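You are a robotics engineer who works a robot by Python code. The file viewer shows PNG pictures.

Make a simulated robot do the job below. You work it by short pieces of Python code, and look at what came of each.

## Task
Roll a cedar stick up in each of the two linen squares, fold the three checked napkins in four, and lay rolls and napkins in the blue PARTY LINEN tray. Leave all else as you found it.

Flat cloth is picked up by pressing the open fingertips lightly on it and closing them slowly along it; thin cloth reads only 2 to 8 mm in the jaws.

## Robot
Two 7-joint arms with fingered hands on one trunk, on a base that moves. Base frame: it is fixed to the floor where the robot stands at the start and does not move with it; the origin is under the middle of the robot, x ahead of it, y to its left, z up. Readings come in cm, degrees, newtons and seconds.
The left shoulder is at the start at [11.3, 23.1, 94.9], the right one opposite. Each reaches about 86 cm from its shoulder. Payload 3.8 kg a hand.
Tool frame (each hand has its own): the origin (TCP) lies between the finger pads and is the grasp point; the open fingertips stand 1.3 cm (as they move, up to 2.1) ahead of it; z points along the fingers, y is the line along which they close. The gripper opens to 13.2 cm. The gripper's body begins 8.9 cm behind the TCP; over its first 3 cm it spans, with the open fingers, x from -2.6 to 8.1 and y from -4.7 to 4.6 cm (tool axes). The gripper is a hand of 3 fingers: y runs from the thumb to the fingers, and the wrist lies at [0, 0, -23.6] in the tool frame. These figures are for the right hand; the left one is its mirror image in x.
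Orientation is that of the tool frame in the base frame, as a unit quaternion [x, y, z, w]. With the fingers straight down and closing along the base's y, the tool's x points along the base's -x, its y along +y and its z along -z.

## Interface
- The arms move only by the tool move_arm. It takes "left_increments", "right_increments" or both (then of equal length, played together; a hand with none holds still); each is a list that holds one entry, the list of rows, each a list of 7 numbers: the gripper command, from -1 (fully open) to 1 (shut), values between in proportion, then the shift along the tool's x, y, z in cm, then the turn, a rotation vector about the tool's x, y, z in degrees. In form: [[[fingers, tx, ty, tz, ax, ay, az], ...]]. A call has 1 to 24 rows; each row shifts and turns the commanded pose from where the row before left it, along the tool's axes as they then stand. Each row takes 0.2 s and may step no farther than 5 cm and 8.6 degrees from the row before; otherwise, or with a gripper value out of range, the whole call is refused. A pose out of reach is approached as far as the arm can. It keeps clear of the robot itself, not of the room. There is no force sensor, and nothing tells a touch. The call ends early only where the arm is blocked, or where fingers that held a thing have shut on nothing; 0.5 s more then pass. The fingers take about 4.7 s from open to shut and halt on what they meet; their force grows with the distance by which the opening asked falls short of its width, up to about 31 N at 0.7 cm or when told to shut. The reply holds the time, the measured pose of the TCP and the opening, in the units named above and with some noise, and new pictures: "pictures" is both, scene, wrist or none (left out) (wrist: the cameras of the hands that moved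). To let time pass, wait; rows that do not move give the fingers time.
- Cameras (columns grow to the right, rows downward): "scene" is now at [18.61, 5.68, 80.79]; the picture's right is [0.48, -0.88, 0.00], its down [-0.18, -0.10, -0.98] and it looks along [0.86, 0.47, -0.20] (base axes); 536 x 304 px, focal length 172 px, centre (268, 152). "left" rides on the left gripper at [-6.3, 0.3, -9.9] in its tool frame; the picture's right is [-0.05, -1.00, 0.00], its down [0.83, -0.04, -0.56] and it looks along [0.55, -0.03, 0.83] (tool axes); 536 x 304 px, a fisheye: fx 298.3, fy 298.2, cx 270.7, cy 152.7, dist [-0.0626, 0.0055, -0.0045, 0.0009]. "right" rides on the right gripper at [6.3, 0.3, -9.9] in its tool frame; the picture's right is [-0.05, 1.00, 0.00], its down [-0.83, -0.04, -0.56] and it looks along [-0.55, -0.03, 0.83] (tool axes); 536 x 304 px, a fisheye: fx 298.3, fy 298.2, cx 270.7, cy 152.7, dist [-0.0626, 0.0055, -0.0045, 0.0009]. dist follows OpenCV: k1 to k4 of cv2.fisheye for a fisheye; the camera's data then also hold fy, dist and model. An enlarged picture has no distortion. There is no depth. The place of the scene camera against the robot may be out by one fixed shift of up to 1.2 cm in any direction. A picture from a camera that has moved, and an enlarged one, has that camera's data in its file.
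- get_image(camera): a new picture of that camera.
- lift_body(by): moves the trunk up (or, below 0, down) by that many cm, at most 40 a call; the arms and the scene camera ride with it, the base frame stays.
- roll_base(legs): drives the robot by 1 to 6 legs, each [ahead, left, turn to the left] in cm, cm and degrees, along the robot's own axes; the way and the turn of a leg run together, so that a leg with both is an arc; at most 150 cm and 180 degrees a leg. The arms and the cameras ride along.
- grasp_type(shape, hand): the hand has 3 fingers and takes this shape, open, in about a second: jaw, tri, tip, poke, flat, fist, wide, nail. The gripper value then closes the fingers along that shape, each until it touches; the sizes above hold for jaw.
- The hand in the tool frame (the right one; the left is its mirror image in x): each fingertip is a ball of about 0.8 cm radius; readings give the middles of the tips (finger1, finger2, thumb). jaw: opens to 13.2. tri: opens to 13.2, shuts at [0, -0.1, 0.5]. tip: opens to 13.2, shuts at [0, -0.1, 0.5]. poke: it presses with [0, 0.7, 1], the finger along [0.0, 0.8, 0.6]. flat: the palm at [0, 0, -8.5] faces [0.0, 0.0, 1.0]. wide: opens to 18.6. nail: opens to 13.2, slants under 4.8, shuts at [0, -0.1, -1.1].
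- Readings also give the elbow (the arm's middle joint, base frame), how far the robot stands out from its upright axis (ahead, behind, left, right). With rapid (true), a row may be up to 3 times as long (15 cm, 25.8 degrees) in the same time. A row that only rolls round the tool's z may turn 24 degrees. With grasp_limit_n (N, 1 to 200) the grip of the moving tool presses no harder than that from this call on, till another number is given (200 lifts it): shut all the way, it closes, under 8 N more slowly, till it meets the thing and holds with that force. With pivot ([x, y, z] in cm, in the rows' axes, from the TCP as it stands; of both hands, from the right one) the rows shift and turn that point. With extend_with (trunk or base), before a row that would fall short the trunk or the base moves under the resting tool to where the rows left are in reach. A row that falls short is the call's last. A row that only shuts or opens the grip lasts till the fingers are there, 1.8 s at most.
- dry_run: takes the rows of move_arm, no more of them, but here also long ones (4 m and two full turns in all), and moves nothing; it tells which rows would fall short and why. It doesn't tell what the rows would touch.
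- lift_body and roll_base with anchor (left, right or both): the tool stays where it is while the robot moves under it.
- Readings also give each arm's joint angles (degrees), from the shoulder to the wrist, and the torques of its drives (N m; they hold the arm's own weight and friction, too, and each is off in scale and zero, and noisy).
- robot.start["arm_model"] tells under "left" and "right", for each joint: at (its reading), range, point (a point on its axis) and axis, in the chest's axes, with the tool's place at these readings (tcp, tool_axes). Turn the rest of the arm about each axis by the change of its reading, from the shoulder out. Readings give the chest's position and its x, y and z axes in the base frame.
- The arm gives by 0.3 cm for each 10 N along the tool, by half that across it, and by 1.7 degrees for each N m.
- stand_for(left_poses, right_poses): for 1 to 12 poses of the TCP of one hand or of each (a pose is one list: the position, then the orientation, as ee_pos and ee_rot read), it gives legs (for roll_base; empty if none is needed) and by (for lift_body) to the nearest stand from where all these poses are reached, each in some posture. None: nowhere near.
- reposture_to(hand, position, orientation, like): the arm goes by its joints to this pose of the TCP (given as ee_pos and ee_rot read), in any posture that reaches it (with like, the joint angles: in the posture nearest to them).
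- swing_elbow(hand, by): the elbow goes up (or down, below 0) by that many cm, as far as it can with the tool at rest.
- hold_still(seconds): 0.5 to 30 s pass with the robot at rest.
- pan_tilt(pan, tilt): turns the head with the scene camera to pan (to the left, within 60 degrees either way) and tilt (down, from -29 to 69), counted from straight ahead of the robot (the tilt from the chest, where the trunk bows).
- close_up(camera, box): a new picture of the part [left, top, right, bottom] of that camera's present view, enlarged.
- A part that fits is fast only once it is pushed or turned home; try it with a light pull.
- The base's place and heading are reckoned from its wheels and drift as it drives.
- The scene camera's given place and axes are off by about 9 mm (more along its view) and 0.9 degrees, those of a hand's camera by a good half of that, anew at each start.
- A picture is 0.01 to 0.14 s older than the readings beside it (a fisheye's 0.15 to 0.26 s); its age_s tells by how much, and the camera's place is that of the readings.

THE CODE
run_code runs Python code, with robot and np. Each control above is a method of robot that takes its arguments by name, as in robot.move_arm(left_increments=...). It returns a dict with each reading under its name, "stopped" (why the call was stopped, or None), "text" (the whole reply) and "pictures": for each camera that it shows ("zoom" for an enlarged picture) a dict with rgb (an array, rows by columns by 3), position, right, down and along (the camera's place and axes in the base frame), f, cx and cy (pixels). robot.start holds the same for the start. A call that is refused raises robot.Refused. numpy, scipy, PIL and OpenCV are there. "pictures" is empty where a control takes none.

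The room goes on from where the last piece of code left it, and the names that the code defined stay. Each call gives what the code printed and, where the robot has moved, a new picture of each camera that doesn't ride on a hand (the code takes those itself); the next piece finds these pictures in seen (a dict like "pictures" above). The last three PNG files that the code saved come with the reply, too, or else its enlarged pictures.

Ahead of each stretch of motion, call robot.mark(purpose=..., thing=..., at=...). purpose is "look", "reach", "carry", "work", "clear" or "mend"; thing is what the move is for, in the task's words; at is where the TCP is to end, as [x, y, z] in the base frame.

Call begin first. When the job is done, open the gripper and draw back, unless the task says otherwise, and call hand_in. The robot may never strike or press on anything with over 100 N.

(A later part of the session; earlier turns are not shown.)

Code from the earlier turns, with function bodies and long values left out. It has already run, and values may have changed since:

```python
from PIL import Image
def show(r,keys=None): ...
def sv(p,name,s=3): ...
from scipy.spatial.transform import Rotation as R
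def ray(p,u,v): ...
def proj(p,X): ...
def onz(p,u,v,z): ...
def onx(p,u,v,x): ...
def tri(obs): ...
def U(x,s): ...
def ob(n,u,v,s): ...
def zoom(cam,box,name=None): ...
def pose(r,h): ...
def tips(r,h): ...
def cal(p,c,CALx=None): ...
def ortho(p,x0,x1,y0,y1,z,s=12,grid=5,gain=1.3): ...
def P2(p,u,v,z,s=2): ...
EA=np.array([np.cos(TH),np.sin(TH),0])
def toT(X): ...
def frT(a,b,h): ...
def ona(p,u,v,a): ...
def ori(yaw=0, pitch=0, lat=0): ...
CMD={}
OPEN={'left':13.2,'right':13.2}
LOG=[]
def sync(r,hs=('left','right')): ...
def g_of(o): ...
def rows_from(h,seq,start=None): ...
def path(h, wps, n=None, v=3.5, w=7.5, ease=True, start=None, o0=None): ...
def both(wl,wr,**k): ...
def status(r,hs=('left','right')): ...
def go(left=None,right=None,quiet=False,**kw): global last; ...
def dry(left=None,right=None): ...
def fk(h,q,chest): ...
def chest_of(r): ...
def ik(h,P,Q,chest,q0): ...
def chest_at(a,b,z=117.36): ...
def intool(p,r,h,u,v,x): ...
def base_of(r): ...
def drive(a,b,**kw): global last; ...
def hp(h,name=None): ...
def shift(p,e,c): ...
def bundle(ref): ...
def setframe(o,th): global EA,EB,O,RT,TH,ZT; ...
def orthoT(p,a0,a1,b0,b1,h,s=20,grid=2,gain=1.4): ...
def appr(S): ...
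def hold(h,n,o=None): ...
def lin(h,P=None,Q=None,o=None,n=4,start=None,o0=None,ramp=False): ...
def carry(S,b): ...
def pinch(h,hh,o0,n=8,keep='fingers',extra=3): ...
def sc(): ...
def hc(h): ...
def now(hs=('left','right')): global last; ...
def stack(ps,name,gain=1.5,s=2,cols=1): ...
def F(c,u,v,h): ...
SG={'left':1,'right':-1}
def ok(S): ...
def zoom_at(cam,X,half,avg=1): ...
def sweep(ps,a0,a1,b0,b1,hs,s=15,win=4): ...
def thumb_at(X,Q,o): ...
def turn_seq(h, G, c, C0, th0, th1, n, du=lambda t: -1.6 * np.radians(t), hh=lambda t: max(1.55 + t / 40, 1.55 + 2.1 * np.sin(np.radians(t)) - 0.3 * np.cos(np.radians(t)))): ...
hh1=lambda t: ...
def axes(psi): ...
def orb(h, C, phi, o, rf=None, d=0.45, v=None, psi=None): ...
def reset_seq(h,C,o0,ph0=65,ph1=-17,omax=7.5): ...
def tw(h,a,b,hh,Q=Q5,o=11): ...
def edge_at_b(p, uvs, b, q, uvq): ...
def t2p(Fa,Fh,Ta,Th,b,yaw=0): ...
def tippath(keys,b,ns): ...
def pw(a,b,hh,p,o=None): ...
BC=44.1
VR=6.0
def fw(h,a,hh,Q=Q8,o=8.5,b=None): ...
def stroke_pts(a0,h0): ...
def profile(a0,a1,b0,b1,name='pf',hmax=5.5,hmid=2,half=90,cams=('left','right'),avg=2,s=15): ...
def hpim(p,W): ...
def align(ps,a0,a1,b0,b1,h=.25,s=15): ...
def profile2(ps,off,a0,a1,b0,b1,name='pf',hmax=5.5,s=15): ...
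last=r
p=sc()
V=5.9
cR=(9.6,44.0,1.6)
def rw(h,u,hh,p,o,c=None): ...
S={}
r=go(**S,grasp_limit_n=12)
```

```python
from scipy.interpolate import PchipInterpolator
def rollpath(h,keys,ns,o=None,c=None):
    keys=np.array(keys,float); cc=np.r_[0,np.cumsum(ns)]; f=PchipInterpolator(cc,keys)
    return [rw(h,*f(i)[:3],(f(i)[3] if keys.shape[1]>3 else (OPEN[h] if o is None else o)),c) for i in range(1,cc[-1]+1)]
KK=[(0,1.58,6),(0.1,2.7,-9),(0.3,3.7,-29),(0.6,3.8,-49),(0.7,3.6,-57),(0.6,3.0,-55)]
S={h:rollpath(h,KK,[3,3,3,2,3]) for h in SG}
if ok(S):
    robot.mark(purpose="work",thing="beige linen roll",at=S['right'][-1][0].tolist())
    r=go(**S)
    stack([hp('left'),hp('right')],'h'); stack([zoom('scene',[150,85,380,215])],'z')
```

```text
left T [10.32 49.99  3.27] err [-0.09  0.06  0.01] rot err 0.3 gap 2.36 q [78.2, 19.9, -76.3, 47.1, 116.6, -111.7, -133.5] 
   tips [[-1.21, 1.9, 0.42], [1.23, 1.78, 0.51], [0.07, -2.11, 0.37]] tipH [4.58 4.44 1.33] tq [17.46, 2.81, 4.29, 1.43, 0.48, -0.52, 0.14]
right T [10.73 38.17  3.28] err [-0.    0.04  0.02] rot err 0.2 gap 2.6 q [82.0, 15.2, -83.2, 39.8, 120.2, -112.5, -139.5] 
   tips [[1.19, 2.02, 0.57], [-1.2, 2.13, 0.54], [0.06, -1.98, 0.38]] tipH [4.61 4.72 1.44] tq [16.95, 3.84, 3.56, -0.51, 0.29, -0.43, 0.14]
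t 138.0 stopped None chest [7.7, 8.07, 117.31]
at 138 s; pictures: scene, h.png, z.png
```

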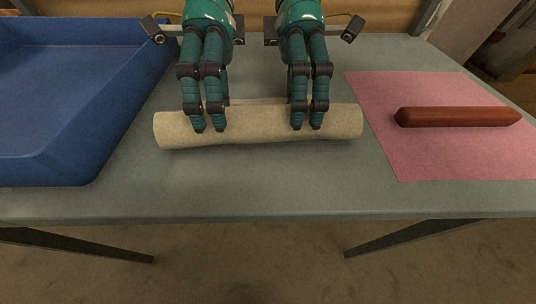

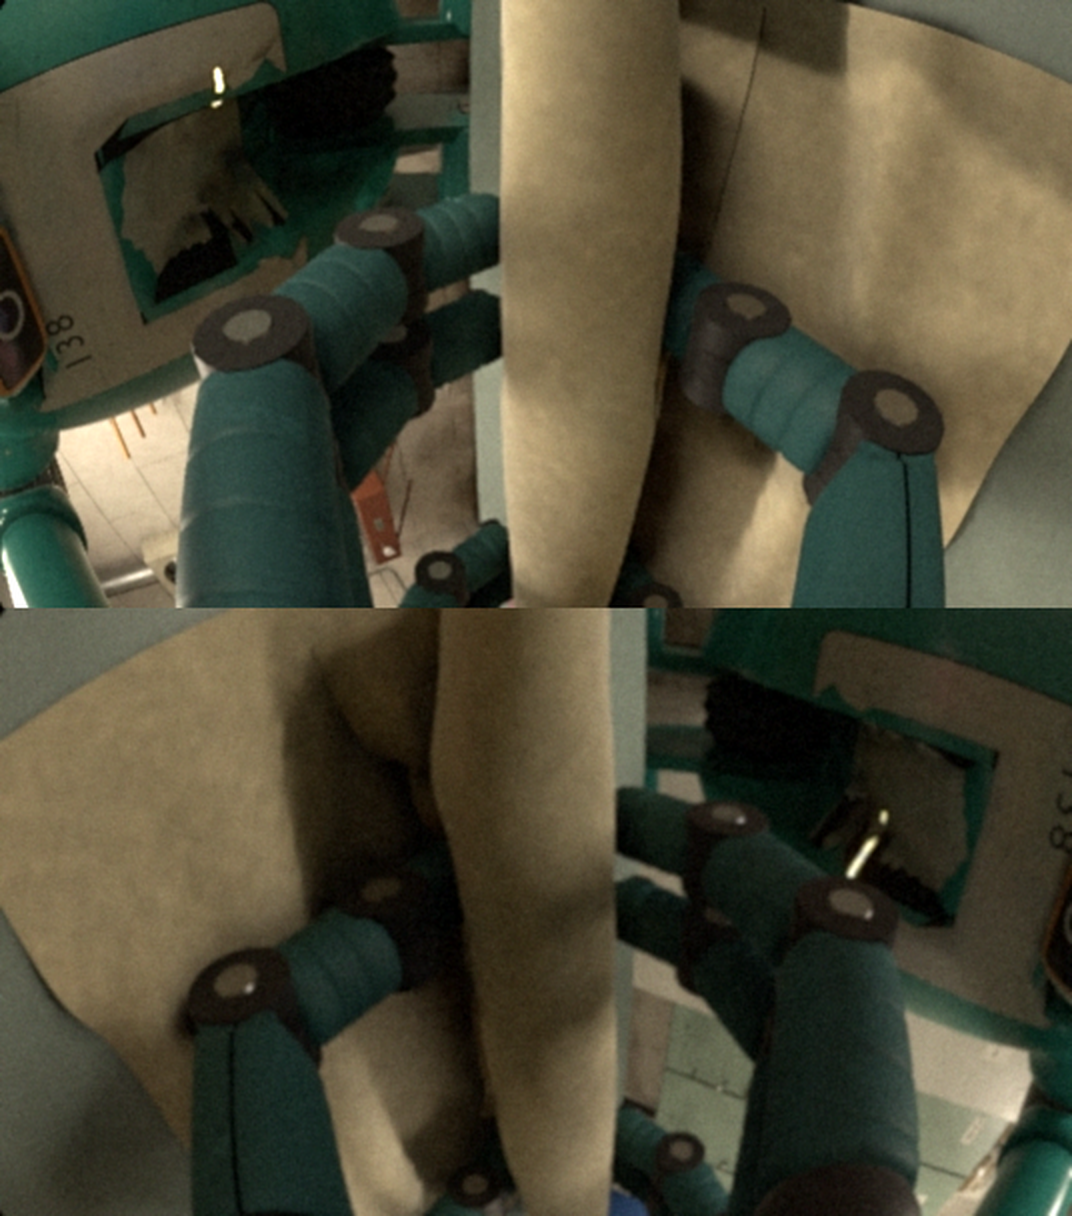

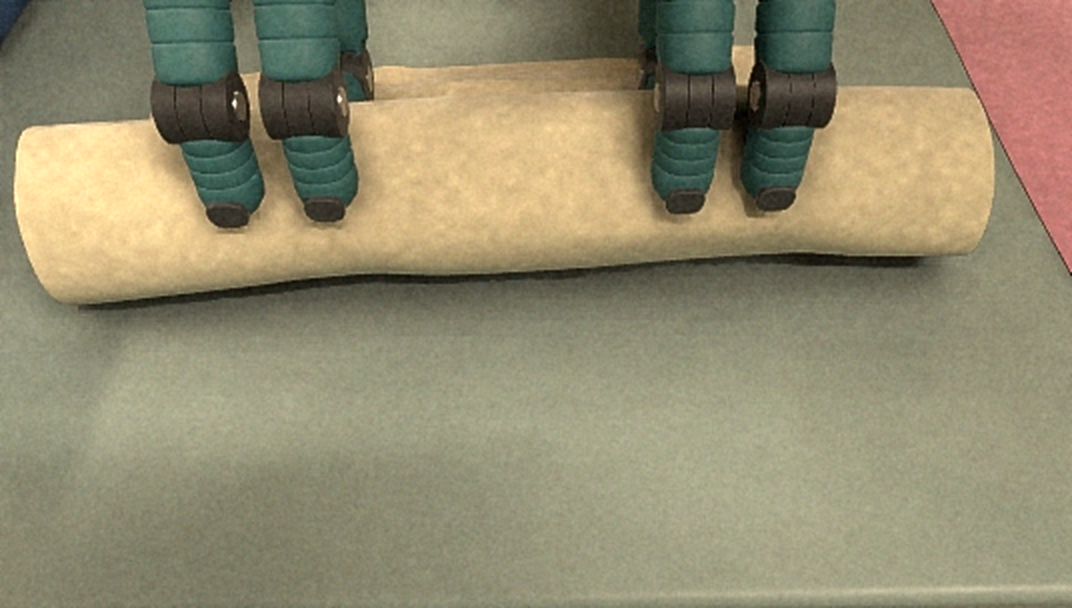

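```python
def tippath2(h,keys,ns,c=None):
    c=c or cR; keys=np.array(keys,float); cc=np.r_[0,np.cumsum(ns)]; f=PchipInterpolator(cc,keys); s=[]
    for i in range(1,cc[-1]+1):
        Fa,Fh,Ta,Th=f(i); d=np.hypot(Ta-Fa,Th-Fh); p=np.degrees(np.arctan2(Th-Fh+.1,Ta-Fa))
        s.append(rw(h,(Fa+Ta)/2,(Fh+Th)/2,p,max(0,d-1.7),c))
    return s
KK=[(-.65,4.6,1.8,1.35),(-.7,5.05,2.3,1.35),(-.2,4.9,3.5,1.45),(.6,4.45,4.7,1.5),(1.2,4.05,5.6,1.7)]
S={h:tippath2(h,KK,[2,3,2,3]) for h in SG}
r=go(**S)
for h in SG: print(toT(tips(r,h)))
stack([hp('left'),hp('right')],'h'); stack([zoom('scene',[150,85,380,215])],'z')
```

```text
left T [12.93 50.05  3.26] err [-0.11  0.05 -0.02] rot err 0.2 gap 3.36 q [81.1, 33.6, -77.0, 78.7, 102.9, -91.3, -118.2] 
   tips [[-1.26, 2.47, 0.51], [1.25, 2.41, 0.4], [-0.02, -2.48, 0.44]] tipH [3.94 4.   1.74] tq [16.75, 2.87, 5.73, 1.16, 0.47, -0.37, 0.04]
right T [13.33 38.25  3.55] err [-0.04  0.04  0.27] rot err 0.2 gap 3.02 q [86.2, 31.4, -83.5, 75.7, 107.6, -88.7, -122.5] 
   tips [[1.22, 2.03, 0.38], [-1.29, 2.39, 0.43], [-0.03, -1.55, 0.08]] tipH [4.14 4.27 2.77] tq [15.41, 4.46, 4.33, -1.28, -0.8, 0.56, 0.08]
t 140.5 stopped None chest [7.59, 8.07, 117.34]
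[[10.46 51.23  3.94]
 [10.64 48.73  4.  ]
 [14.93 50.13  1.74]]
[[11.39 36.97  4.14]
 [10.97 39.47  4.27]
 [14.67 38.32  2.77]]
at 141 s; pictures: scene, h.png, z.png
```

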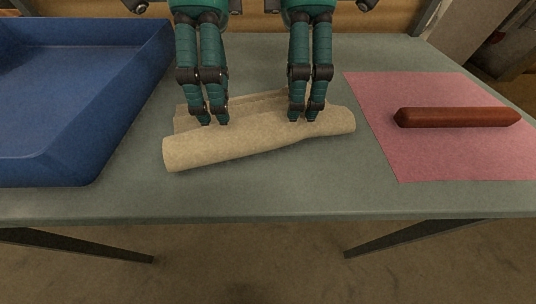

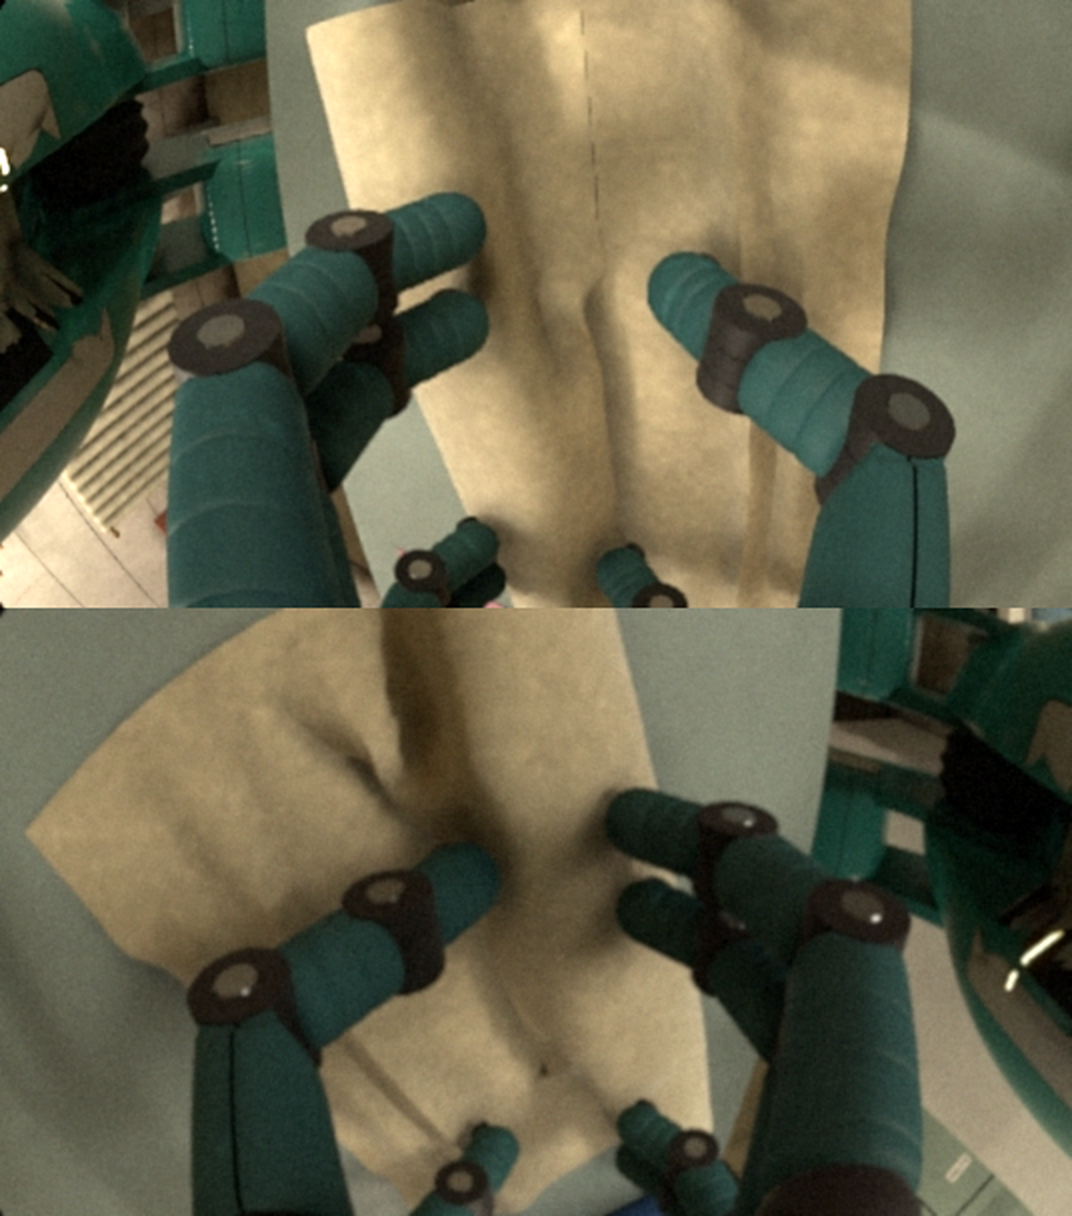

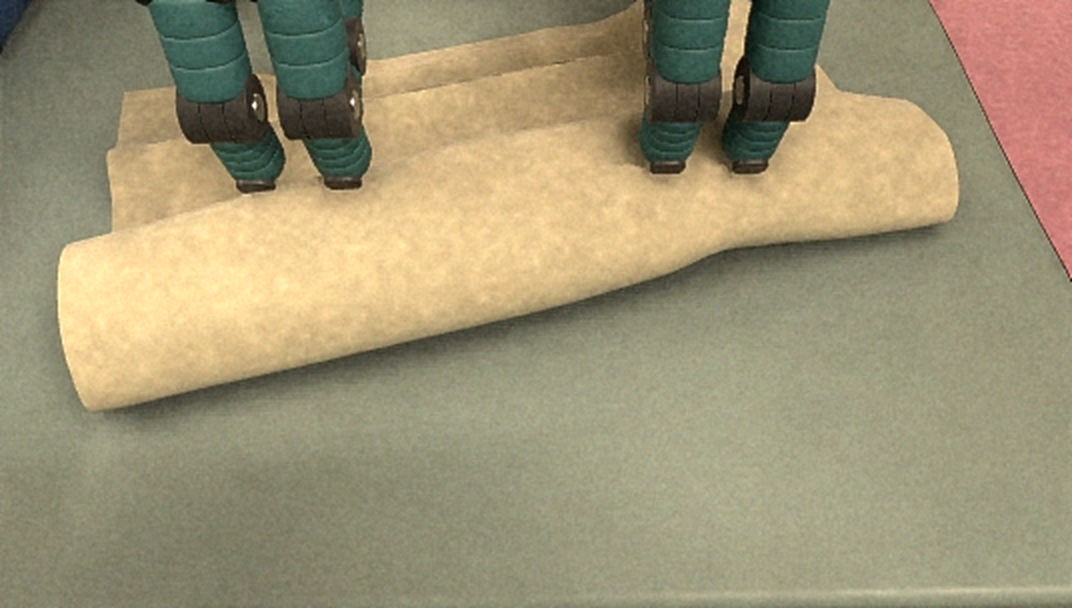

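```python
import inspect
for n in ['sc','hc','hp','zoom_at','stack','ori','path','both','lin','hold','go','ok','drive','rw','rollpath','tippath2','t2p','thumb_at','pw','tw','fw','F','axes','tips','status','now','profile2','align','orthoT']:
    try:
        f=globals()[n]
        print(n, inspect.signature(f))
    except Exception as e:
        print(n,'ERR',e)
print(CMD,OPEN)
now()
```

```text
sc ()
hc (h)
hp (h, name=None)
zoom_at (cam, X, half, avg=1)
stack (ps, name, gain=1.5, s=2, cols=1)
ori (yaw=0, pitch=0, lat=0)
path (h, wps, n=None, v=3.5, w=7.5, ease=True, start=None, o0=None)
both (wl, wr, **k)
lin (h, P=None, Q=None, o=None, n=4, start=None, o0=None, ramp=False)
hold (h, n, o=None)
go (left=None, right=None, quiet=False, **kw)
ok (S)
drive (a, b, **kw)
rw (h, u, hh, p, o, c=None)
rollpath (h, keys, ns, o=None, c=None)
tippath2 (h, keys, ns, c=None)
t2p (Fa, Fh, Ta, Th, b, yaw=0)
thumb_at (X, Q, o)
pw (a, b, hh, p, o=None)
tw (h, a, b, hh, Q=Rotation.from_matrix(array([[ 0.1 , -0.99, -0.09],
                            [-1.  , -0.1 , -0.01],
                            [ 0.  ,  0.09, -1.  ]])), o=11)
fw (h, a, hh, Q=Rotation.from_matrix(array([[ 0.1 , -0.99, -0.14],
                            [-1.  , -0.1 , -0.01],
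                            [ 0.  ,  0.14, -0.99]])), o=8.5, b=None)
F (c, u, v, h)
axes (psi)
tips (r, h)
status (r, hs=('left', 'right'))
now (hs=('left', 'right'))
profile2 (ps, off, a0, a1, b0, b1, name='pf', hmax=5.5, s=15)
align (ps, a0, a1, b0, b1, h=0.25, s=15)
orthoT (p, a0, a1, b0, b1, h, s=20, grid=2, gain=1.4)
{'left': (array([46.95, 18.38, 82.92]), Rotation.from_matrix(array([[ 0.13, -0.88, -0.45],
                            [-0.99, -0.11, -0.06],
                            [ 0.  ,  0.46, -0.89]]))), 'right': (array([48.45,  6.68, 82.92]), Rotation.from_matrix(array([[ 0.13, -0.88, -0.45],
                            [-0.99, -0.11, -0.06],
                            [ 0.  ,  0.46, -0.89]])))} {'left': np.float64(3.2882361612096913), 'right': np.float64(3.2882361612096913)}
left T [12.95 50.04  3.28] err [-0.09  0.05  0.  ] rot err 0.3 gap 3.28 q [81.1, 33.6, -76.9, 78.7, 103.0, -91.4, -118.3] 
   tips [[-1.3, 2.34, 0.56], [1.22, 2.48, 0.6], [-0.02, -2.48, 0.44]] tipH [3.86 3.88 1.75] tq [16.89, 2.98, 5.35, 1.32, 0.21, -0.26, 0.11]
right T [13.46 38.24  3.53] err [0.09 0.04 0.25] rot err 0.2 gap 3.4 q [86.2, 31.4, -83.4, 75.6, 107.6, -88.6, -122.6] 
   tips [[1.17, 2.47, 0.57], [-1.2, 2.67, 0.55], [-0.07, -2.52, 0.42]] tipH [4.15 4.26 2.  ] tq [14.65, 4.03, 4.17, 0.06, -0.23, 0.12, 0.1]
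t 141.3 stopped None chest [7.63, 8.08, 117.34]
at 141 s; pictures: scene
```

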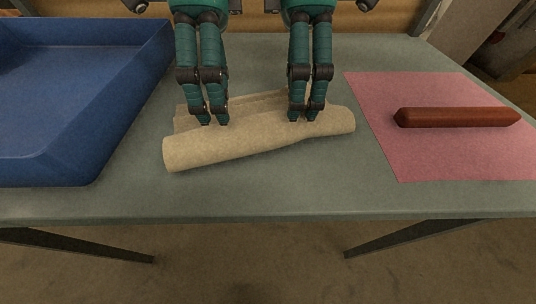

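```python
pl=hc('left'); pr=hc('right')
stack([pl,pr],'hands',gain=1.4,s=2)
z=zoom_at('scene',frT(11,45,1.5),110,3)
stack([z],'zs',gain=1.5,s=2)
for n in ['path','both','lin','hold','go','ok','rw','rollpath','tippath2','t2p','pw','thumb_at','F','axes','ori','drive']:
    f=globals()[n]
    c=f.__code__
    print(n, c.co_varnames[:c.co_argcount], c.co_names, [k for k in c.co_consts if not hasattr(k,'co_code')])
```

```text
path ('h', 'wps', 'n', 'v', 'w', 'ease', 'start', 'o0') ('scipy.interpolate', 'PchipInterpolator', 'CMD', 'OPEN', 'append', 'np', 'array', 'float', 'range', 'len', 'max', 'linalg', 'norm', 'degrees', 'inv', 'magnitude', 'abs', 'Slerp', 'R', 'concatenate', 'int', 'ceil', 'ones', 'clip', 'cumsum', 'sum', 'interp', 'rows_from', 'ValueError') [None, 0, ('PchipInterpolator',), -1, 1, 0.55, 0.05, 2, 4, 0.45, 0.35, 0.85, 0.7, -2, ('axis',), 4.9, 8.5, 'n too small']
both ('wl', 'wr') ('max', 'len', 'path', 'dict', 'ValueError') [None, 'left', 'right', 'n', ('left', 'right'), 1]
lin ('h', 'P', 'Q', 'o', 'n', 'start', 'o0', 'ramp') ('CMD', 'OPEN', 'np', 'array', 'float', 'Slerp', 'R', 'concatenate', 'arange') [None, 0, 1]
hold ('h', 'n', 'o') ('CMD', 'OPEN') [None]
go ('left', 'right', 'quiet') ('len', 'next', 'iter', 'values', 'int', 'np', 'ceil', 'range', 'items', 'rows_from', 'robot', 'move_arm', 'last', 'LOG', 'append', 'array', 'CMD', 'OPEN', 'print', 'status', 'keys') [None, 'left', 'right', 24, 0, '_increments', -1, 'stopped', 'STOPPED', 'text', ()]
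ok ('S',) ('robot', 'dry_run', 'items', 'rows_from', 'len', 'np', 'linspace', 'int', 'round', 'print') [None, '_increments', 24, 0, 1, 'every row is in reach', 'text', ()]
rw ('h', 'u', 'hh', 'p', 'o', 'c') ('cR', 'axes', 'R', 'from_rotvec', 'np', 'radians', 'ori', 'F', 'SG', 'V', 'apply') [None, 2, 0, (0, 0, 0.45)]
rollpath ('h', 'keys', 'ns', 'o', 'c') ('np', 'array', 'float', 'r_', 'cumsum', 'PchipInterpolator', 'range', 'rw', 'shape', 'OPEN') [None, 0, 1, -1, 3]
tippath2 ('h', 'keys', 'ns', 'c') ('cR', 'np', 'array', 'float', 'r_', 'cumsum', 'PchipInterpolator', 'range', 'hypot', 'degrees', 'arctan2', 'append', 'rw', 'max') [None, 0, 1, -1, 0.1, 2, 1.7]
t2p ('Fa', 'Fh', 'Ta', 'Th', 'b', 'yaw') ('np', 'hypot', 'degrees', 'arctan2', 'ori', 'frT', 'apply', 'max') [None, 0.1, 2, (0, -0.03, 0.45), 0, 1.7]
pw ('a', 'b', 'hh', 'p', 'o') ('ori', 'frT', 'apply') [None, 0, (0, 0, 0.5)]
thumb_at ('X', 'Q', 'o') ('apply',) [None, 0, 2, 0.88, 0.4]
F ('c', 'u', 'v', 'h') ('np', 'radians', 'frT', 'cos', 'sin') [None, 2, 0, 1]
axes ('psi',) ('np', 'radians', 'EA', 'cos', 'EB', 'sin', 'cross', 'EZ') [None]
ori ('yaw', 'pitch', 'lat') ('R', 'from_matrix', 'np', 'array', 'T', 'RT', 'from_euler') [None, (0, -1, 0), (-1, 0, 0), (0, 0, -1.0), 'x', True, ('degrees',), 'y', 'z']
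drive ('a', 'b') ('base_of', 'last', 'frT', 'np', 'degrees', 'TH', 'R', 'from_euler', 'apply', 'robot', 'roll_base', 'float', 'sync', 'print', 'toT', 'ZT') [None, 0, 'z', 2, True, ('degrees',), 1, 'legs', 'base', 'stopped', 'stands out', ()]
at 141 s; pictures: hands.png, zs.png
```

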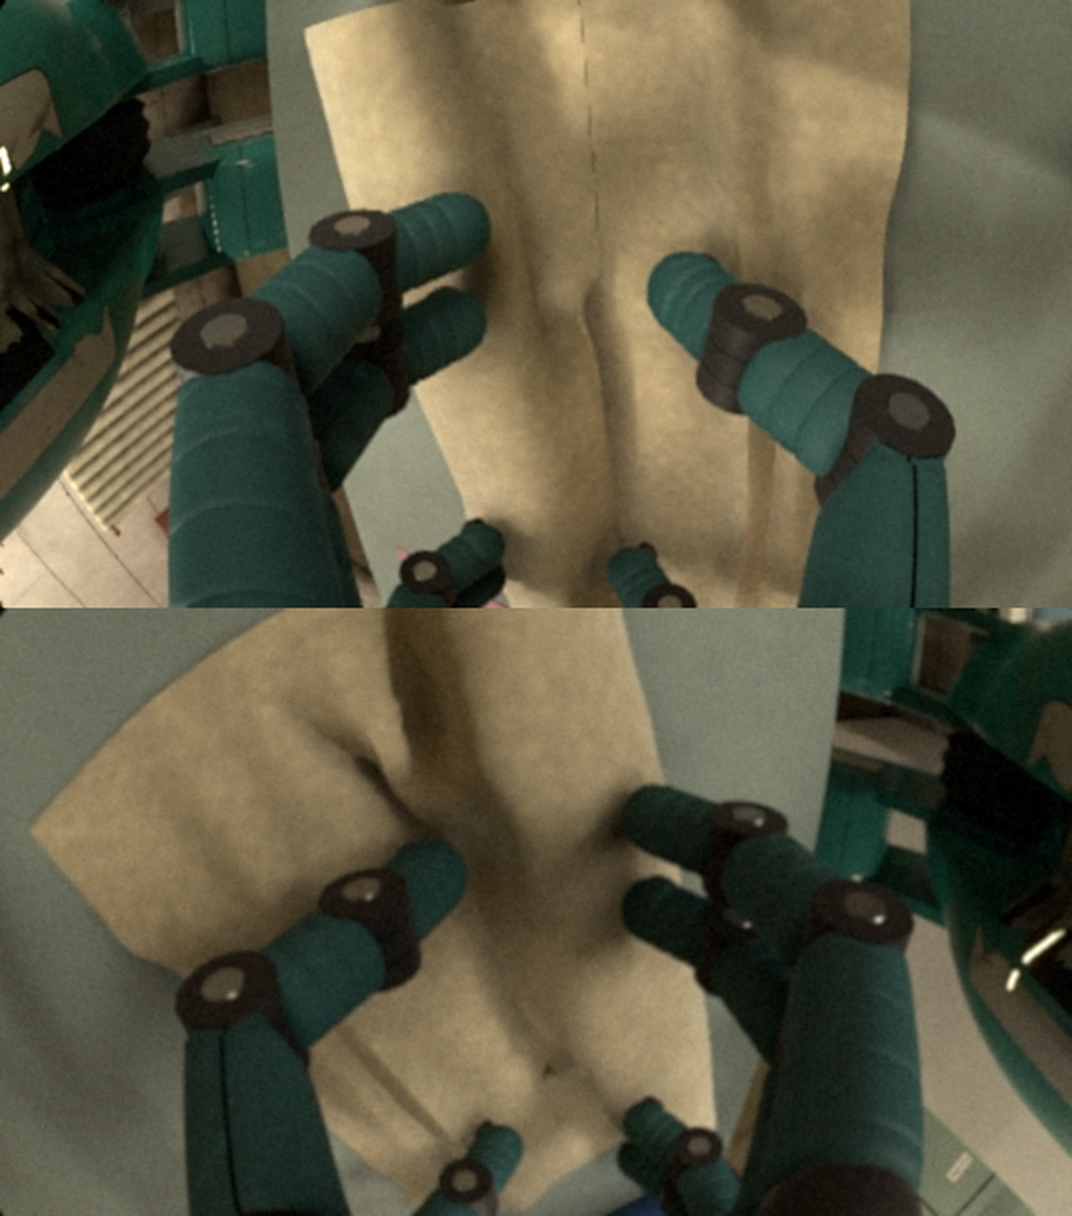

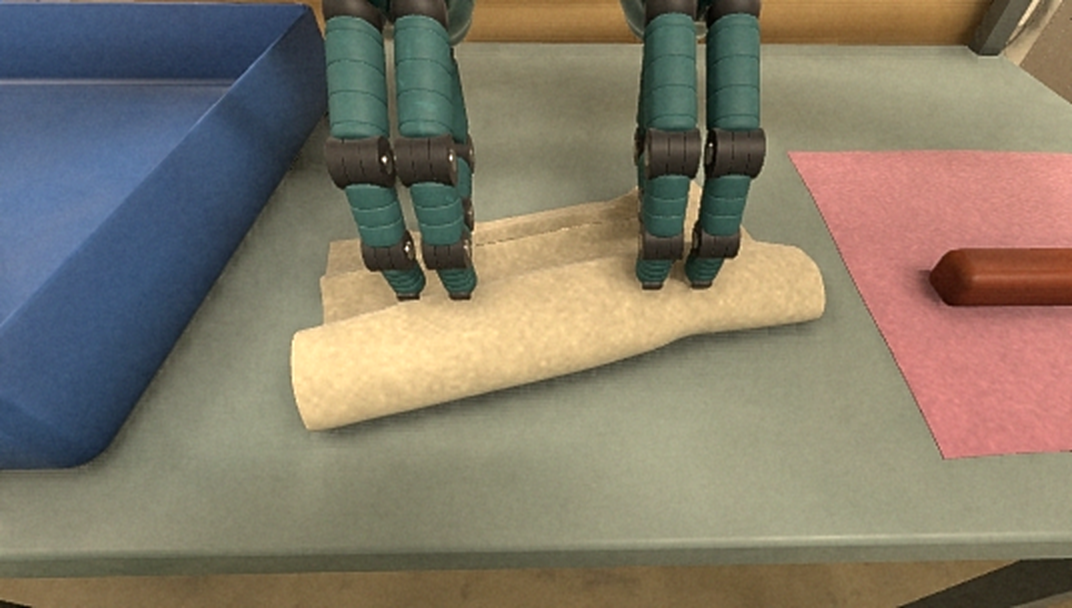

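```python
X=frT(13.5,44.2,1.5)
ps=[zoom_at(c,X,100,4) for c in ('left','right')]
stack(ps,'mid',gain=1.6,s=2)
try:
    b=align(ps,16,19,43,47)
    print(b)
    profile2(ps,b[1:],6,22,43,46)
except Exception as e:
    print('ERR',e)
```

```text
(np.float32(0.16886142), np.float64(-0.4800000000000004), np.float64(1.4600000000000026))
at 141 s; pictures: pf.png
```

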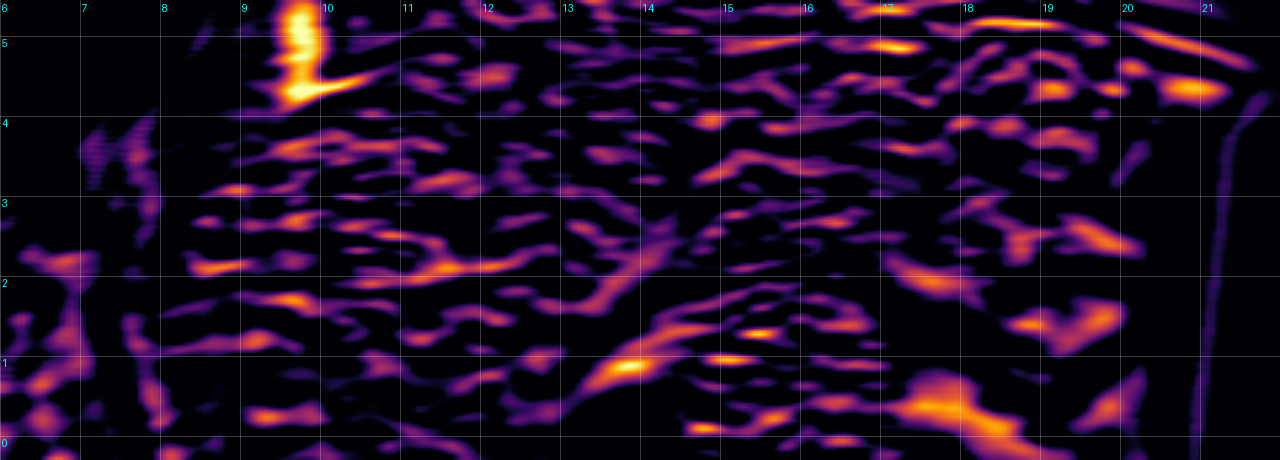

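View mid.png

```text
The path mid.png is not an absolute path, it should start with `/`. Maybe you meant /mid.png?
```

```python
stack(ps,'mid',gain=1.6,s=2)
import os; print(os.getcwd())
```

```text
/workdir/runs/start0
at 141 s; pictures: none, as the robot has not moved
```

View /workdir/runs/start0/mid.png

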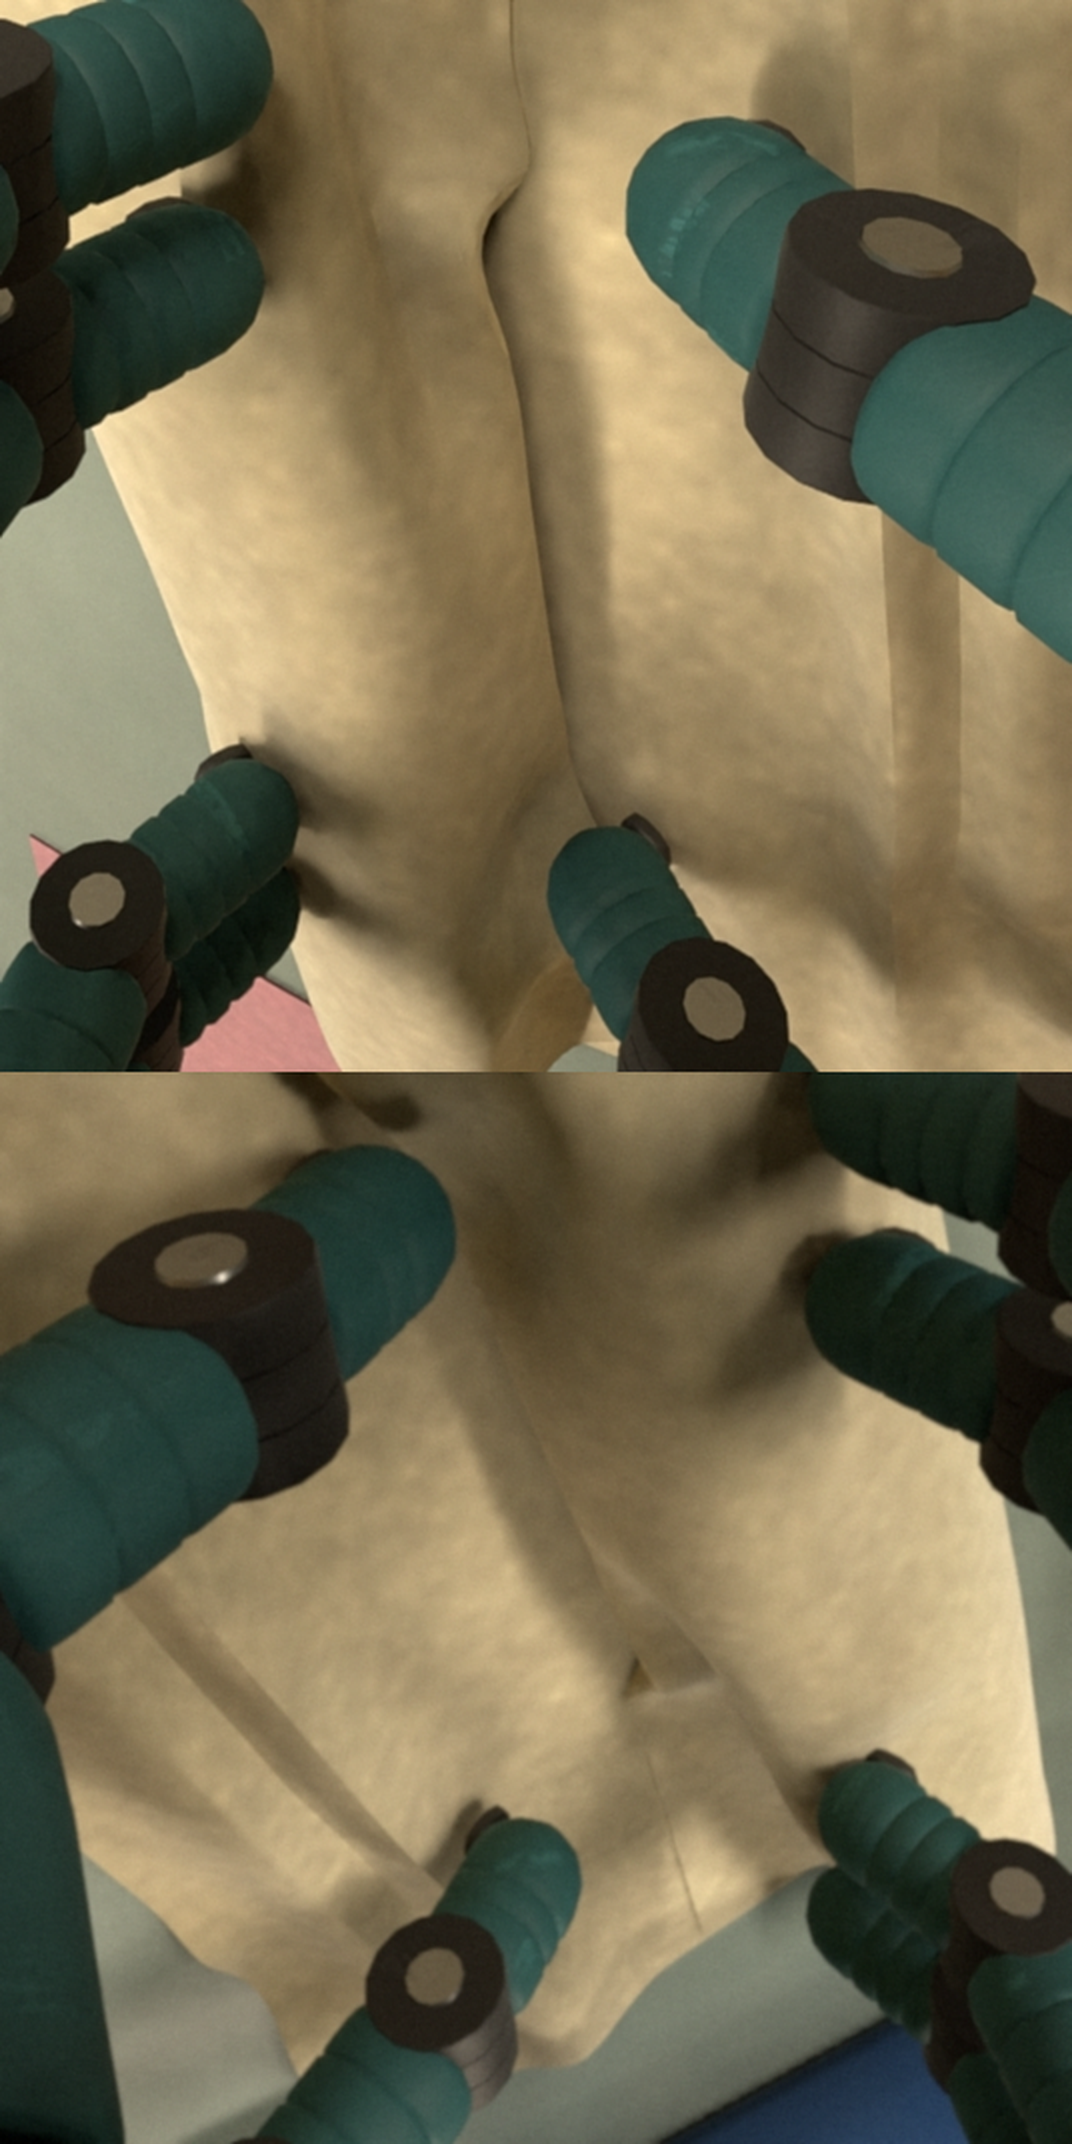

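```python
def pitch_of(Q):
    z=Q.apply([0,0,1]); return np.degrees(np.arctan2(z@EA,-z[2]))
for l in LOG[-16:]:
    s='%.1f '%l['time_s']
    for h in ('left','right'):
        P=np.array(l[h+'_ee_pos']);Q=R.from_quat(l[h+'_ee_rot']); tp=np.array([toT(x) for x in np.array(tips(l,h))]) if np.array(tips(l,h)).shape==(3,3) else None
        ft=np.array([toT(x) for x in l[h+'_fingertips']]) if np.array(l[h+'_fingertips']).shape==(3,3) else l[h+'_fingertips']
        s+=' | %s p%.0f g%.1f F%s T%s'%(np.round(toT(P),1),pitch_of(Q),l[h+'_finger_gap'],np.round(ft[:2].mean(0)[[0,2]],1),np.round(ft[2][[0,2]],1))
    print(s)
print(stroke_pts, BC, VR, KK)
c=fw.__code__; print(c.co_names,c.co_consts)
c=reset_seq.__code__; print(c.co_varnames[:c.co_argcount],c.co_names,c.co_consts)
print(last["left joints allow a turn about the tool's z of"],last['stands out'],last['trunk travel left (down, up)'])
for j in robot.start['arm_model']['right']['joints'] if 'joints' in robot.start['arm_model']['right'] else [robot.start['arm_model']['right']]: print(j)
```

```text
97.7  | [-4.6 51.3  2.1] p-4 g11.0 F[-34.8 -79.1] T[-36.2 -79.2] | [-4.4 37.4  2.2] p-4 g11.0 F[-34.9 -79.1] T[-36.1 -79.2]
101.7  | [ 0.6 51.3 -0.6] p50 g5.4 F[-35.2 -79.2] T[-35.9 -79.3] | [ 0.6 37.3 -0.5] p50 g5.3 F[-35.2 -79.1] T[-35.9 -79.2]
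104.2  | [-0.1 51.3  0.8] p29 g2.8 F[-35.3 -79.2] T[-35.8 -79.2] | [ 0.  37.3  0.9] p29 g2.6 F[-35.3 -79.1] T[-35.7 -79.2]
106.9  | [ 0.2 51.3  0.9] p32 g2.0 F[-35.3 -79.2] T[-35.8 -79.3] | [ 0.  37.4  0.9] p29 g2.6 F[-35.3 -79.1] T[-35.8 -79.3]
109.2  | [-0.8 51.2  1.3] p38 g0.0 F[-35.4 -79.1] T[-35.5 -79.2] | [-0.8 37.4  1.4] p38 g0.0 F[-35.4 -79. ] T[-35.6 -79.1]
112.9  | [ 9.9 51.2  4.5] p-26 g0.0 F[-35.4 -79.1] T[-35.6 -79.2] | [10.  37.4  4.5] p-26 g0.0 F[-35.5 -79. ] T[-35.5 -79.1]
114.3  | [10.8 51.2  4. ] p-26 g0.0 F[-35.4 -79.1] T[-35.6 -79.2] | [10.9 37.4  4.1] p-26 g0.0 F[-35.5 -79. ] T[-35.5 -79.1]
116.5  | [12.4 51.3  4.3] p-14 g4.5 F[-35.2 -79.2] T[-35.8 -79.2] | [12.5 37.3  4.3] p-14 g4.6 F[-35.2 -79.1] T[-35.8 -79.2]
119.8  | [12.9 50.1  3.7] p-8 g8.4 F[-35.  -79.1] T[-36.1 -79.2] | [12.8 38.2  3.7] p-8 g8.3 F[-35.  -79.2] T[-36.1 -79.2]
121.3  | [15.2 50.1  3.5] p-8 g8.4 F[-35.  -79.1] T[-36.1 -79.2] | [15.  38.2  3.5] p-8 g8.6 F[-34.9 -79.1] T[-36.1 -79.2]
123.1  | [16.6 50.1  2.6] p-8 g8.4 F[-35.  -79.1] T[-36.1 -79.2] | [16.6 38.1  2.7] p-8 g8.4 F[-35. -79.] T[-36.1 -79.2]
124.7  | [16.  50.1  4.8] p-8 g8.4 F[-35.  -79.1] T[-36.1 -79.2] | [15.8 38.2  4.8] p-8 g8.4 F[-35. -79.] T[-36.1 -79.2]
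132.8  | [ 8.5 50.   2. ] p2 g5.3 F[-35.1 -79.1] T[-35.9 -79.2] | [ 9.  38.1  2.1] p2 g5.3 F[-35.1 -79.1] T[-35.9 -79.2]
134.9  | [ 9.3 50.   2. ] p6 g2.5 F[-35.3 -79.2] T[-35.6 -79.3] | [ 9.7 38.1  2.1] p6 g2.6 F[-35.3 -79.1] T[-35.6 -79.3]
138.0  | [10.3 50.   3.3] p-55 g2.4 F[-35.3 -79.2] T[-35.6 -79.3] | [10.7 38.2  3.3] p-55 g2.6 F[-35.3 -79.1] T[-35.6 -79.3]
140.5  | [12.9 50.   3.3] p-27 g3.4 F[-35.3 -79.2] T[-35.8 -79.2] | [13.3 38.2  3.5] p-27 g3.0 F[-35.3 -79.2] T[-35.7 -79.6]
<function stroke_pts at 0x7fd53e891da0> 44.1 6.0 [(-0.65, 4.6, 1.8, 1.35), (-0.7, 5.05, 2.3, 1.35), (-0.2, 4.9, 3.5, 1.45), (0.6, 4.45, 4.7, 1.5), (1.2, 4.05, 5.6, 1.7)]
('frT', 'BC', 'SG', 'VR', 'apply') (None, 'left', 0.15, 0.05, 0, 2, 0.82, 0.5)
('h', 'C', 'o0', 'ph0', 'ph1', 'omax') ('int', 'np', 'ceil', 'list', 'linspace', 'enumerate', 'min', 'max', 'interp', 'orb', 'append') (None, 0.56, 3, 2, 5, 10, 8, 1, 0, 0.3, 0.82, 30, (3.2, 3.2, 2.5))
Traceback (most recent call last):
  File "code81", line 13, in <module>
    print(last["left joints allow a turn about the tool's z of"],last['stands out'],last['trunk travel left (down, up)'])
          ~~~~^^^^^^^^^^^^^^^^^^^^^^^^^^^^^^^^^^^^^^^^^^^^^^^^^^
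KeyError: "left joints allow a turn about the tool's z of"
at 141 s; pictures: none, as the robot has not moved
```

```python
print(last.keys())
robot.mark(purpose='reach',thing='beige linen roll',at=list(frT(14.5,44,7)))
Ql=CMD['left'][1]
wl=[(CMD['left'][0]+np.array([0,0,1.8]),Ql,3.3),(frT(13.6,49.9,7.2),ori(8,-8),6.0)]
wr=[(CMD['right'][0]+np.array([0,0,1.8]),Ql,3.3),(frT(15.0,38.3,7.2),ori(8,-8),6.0)]
S=both(wl,wr,v=1.2)
print(len(S['left'])); ok(S)
r=go(**S)
pl=hc('left'); pr=hc('right')
stack([pl,pr],'hands',gain=1.4,s=2)
z=zoom_at('scene',frT(11,45,1.5),110,3)
stack([z],'zs',gain=1.5,s=2)
```

```text
dict_keys(['stopped', 'text', 'time_s', 'left_ee_pos', 'left_ee_rot', 'left_finger_gap', 'left_shape', 'left_fingertips', 'left_joint angles', 'left_joint torques', 'left_elbow', 'right_ee_pos', 'right_ee_rot', 'right_finger_gap', 'right_shape', 'right_fingertips', 'right_joint angles', 'right_joint torques', 'right_elbow', 'trunk travel left (down, up)', 'robot x, y, heading', 'stands out', 'chest position', 'chest axes', 'head pan, tilt', 'pictures'])
9
left T [13.55 49.98  7.19] err [-0.05  0.08 -0.01] rot err 0.2 gap 5.92 q [86.7, 42.1, -77.9, 101.4, 90.6, -83.7, -95.5] 
   tips [[-1.18, 3.73, 0.55], [1.13, 3.83, 0.61], [0.01, -3.94, 0.4]] tipH [7.18 7.09 6.25] tq [16.75, 3.46, 6.17, 1.19, 0.03, -0.12, 0.11]
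right T [15.03 38.23  7.16] err [ 0.03 -0.07 -0.04] rot err 0.2 gap 5.96 q [91.9, 40.2, -83.8, 96.5, 94.9, -79.4, -114.0] 
   tips [[1.15, 3.8, 0.54], [-1.16, 3.71, 0.52], [-0.01, -3.96, 0.4]] tipH [7.14 7.19 6.21] tq [15.92, 4.19, 6.34, -0.31, 0.16, -0.08, 0.05]
t 143.5 stopped None chest [7.74, 8.08, 117.27]
at 144 s; pictures: scene, hands.png, zs.png
```

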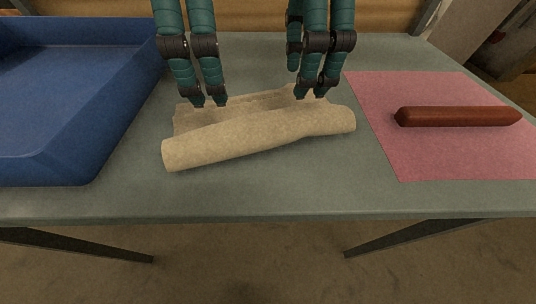

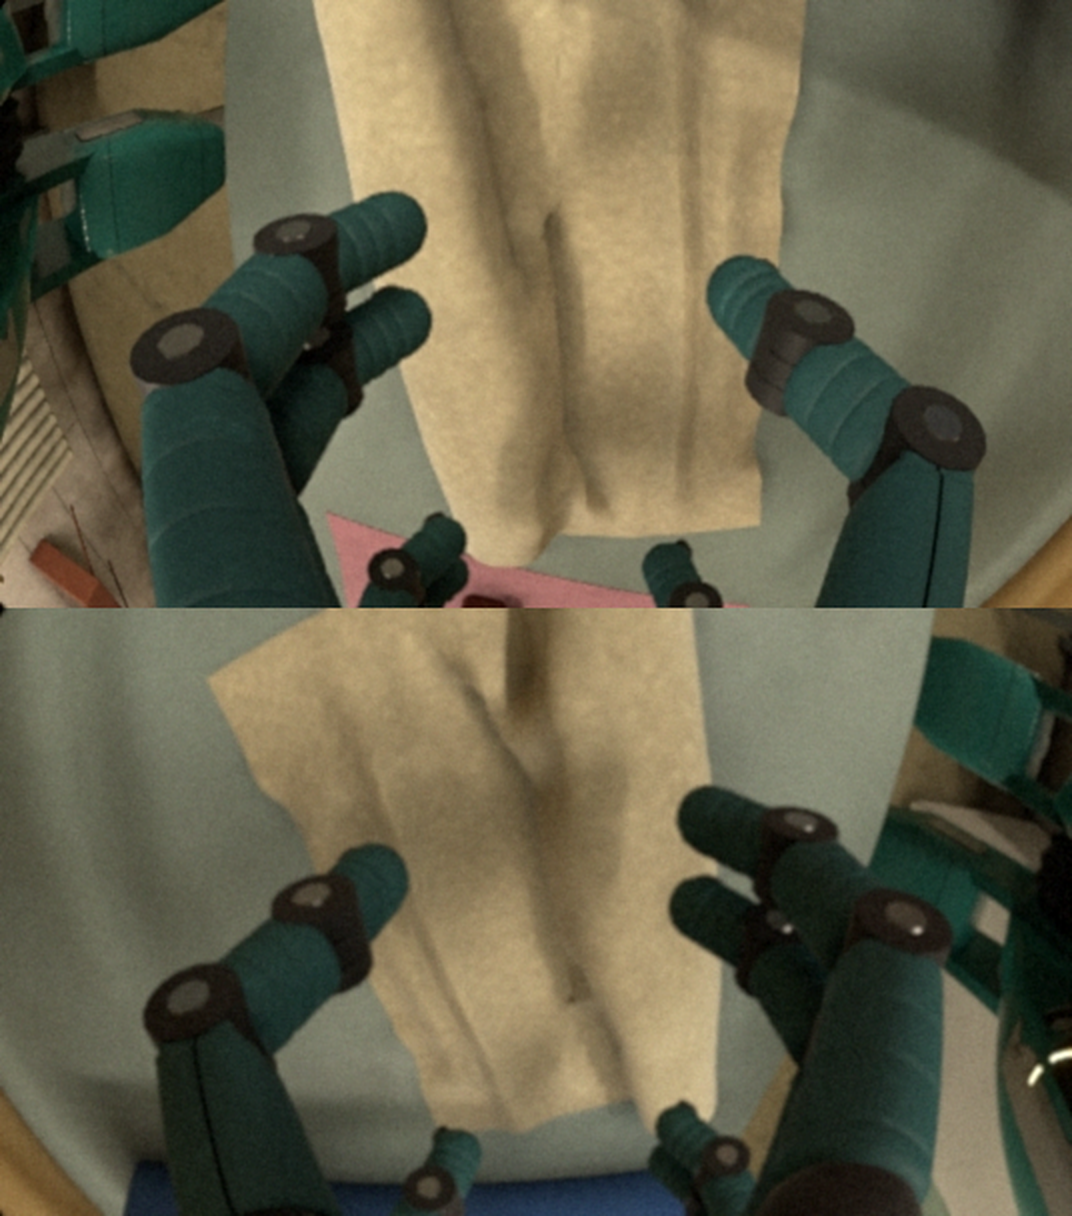

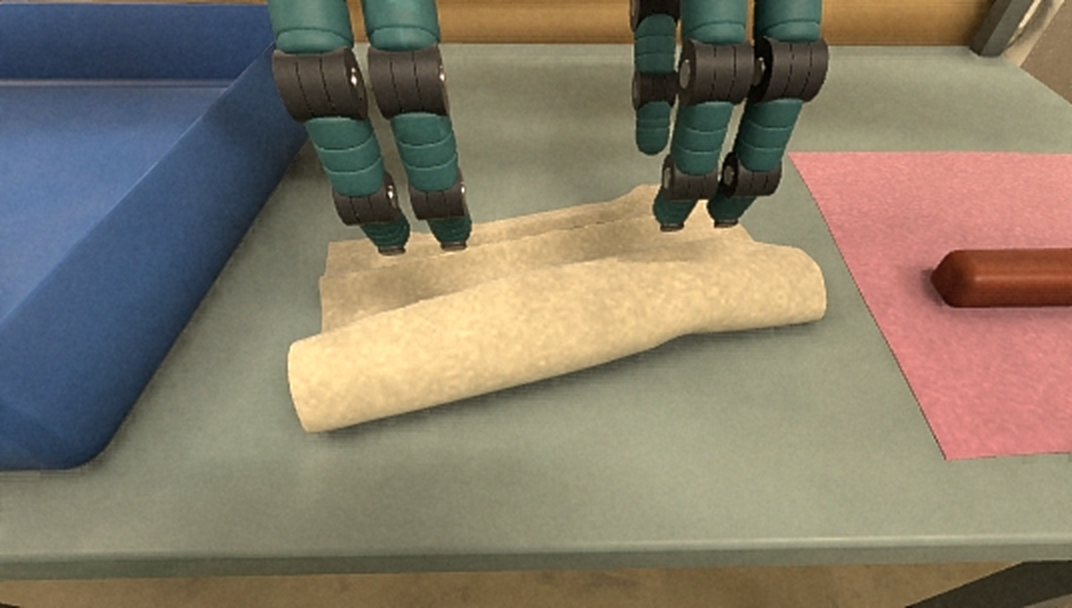

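```python
X=frT(13.5,44.2,1.5)
ps=[zoom_at(c,X,130,4) for c in ('left','right')]
ims=[orthoT(p,2,26,28,60,0.3,s=18) for p in (pl,pr)]
print(type(ims[0]))
def vs(ims,name,cols=2):
    ims=[np.array(i) for i in ims]
    rows=[np.hstack(ims[i:i+cols]) for i in range(0,len(ims),cols)]
    Image.fromarray(np.vstack(rows)).save(name+'.png')
ims+=[orthoT(p,2,26,28,60,2.8,s=18) for p in (pl,pr)]
vs(ims,'ort')
b=align(ps,16,19,43,47); print(b)
profile2(ps,b[1:],6,22,43,46,name='pf2')
stack(ps,'mid2',gain=1.6,s=1,cols=2)
```

```text
<class 'numpy.ndarray'>
(np.float32(0.34567985), np.float64(-0.7800000000000001), np.float64(0.9800000000000022))
at 144 s; pictures: ort.png, pf2.png, mid2.png
```

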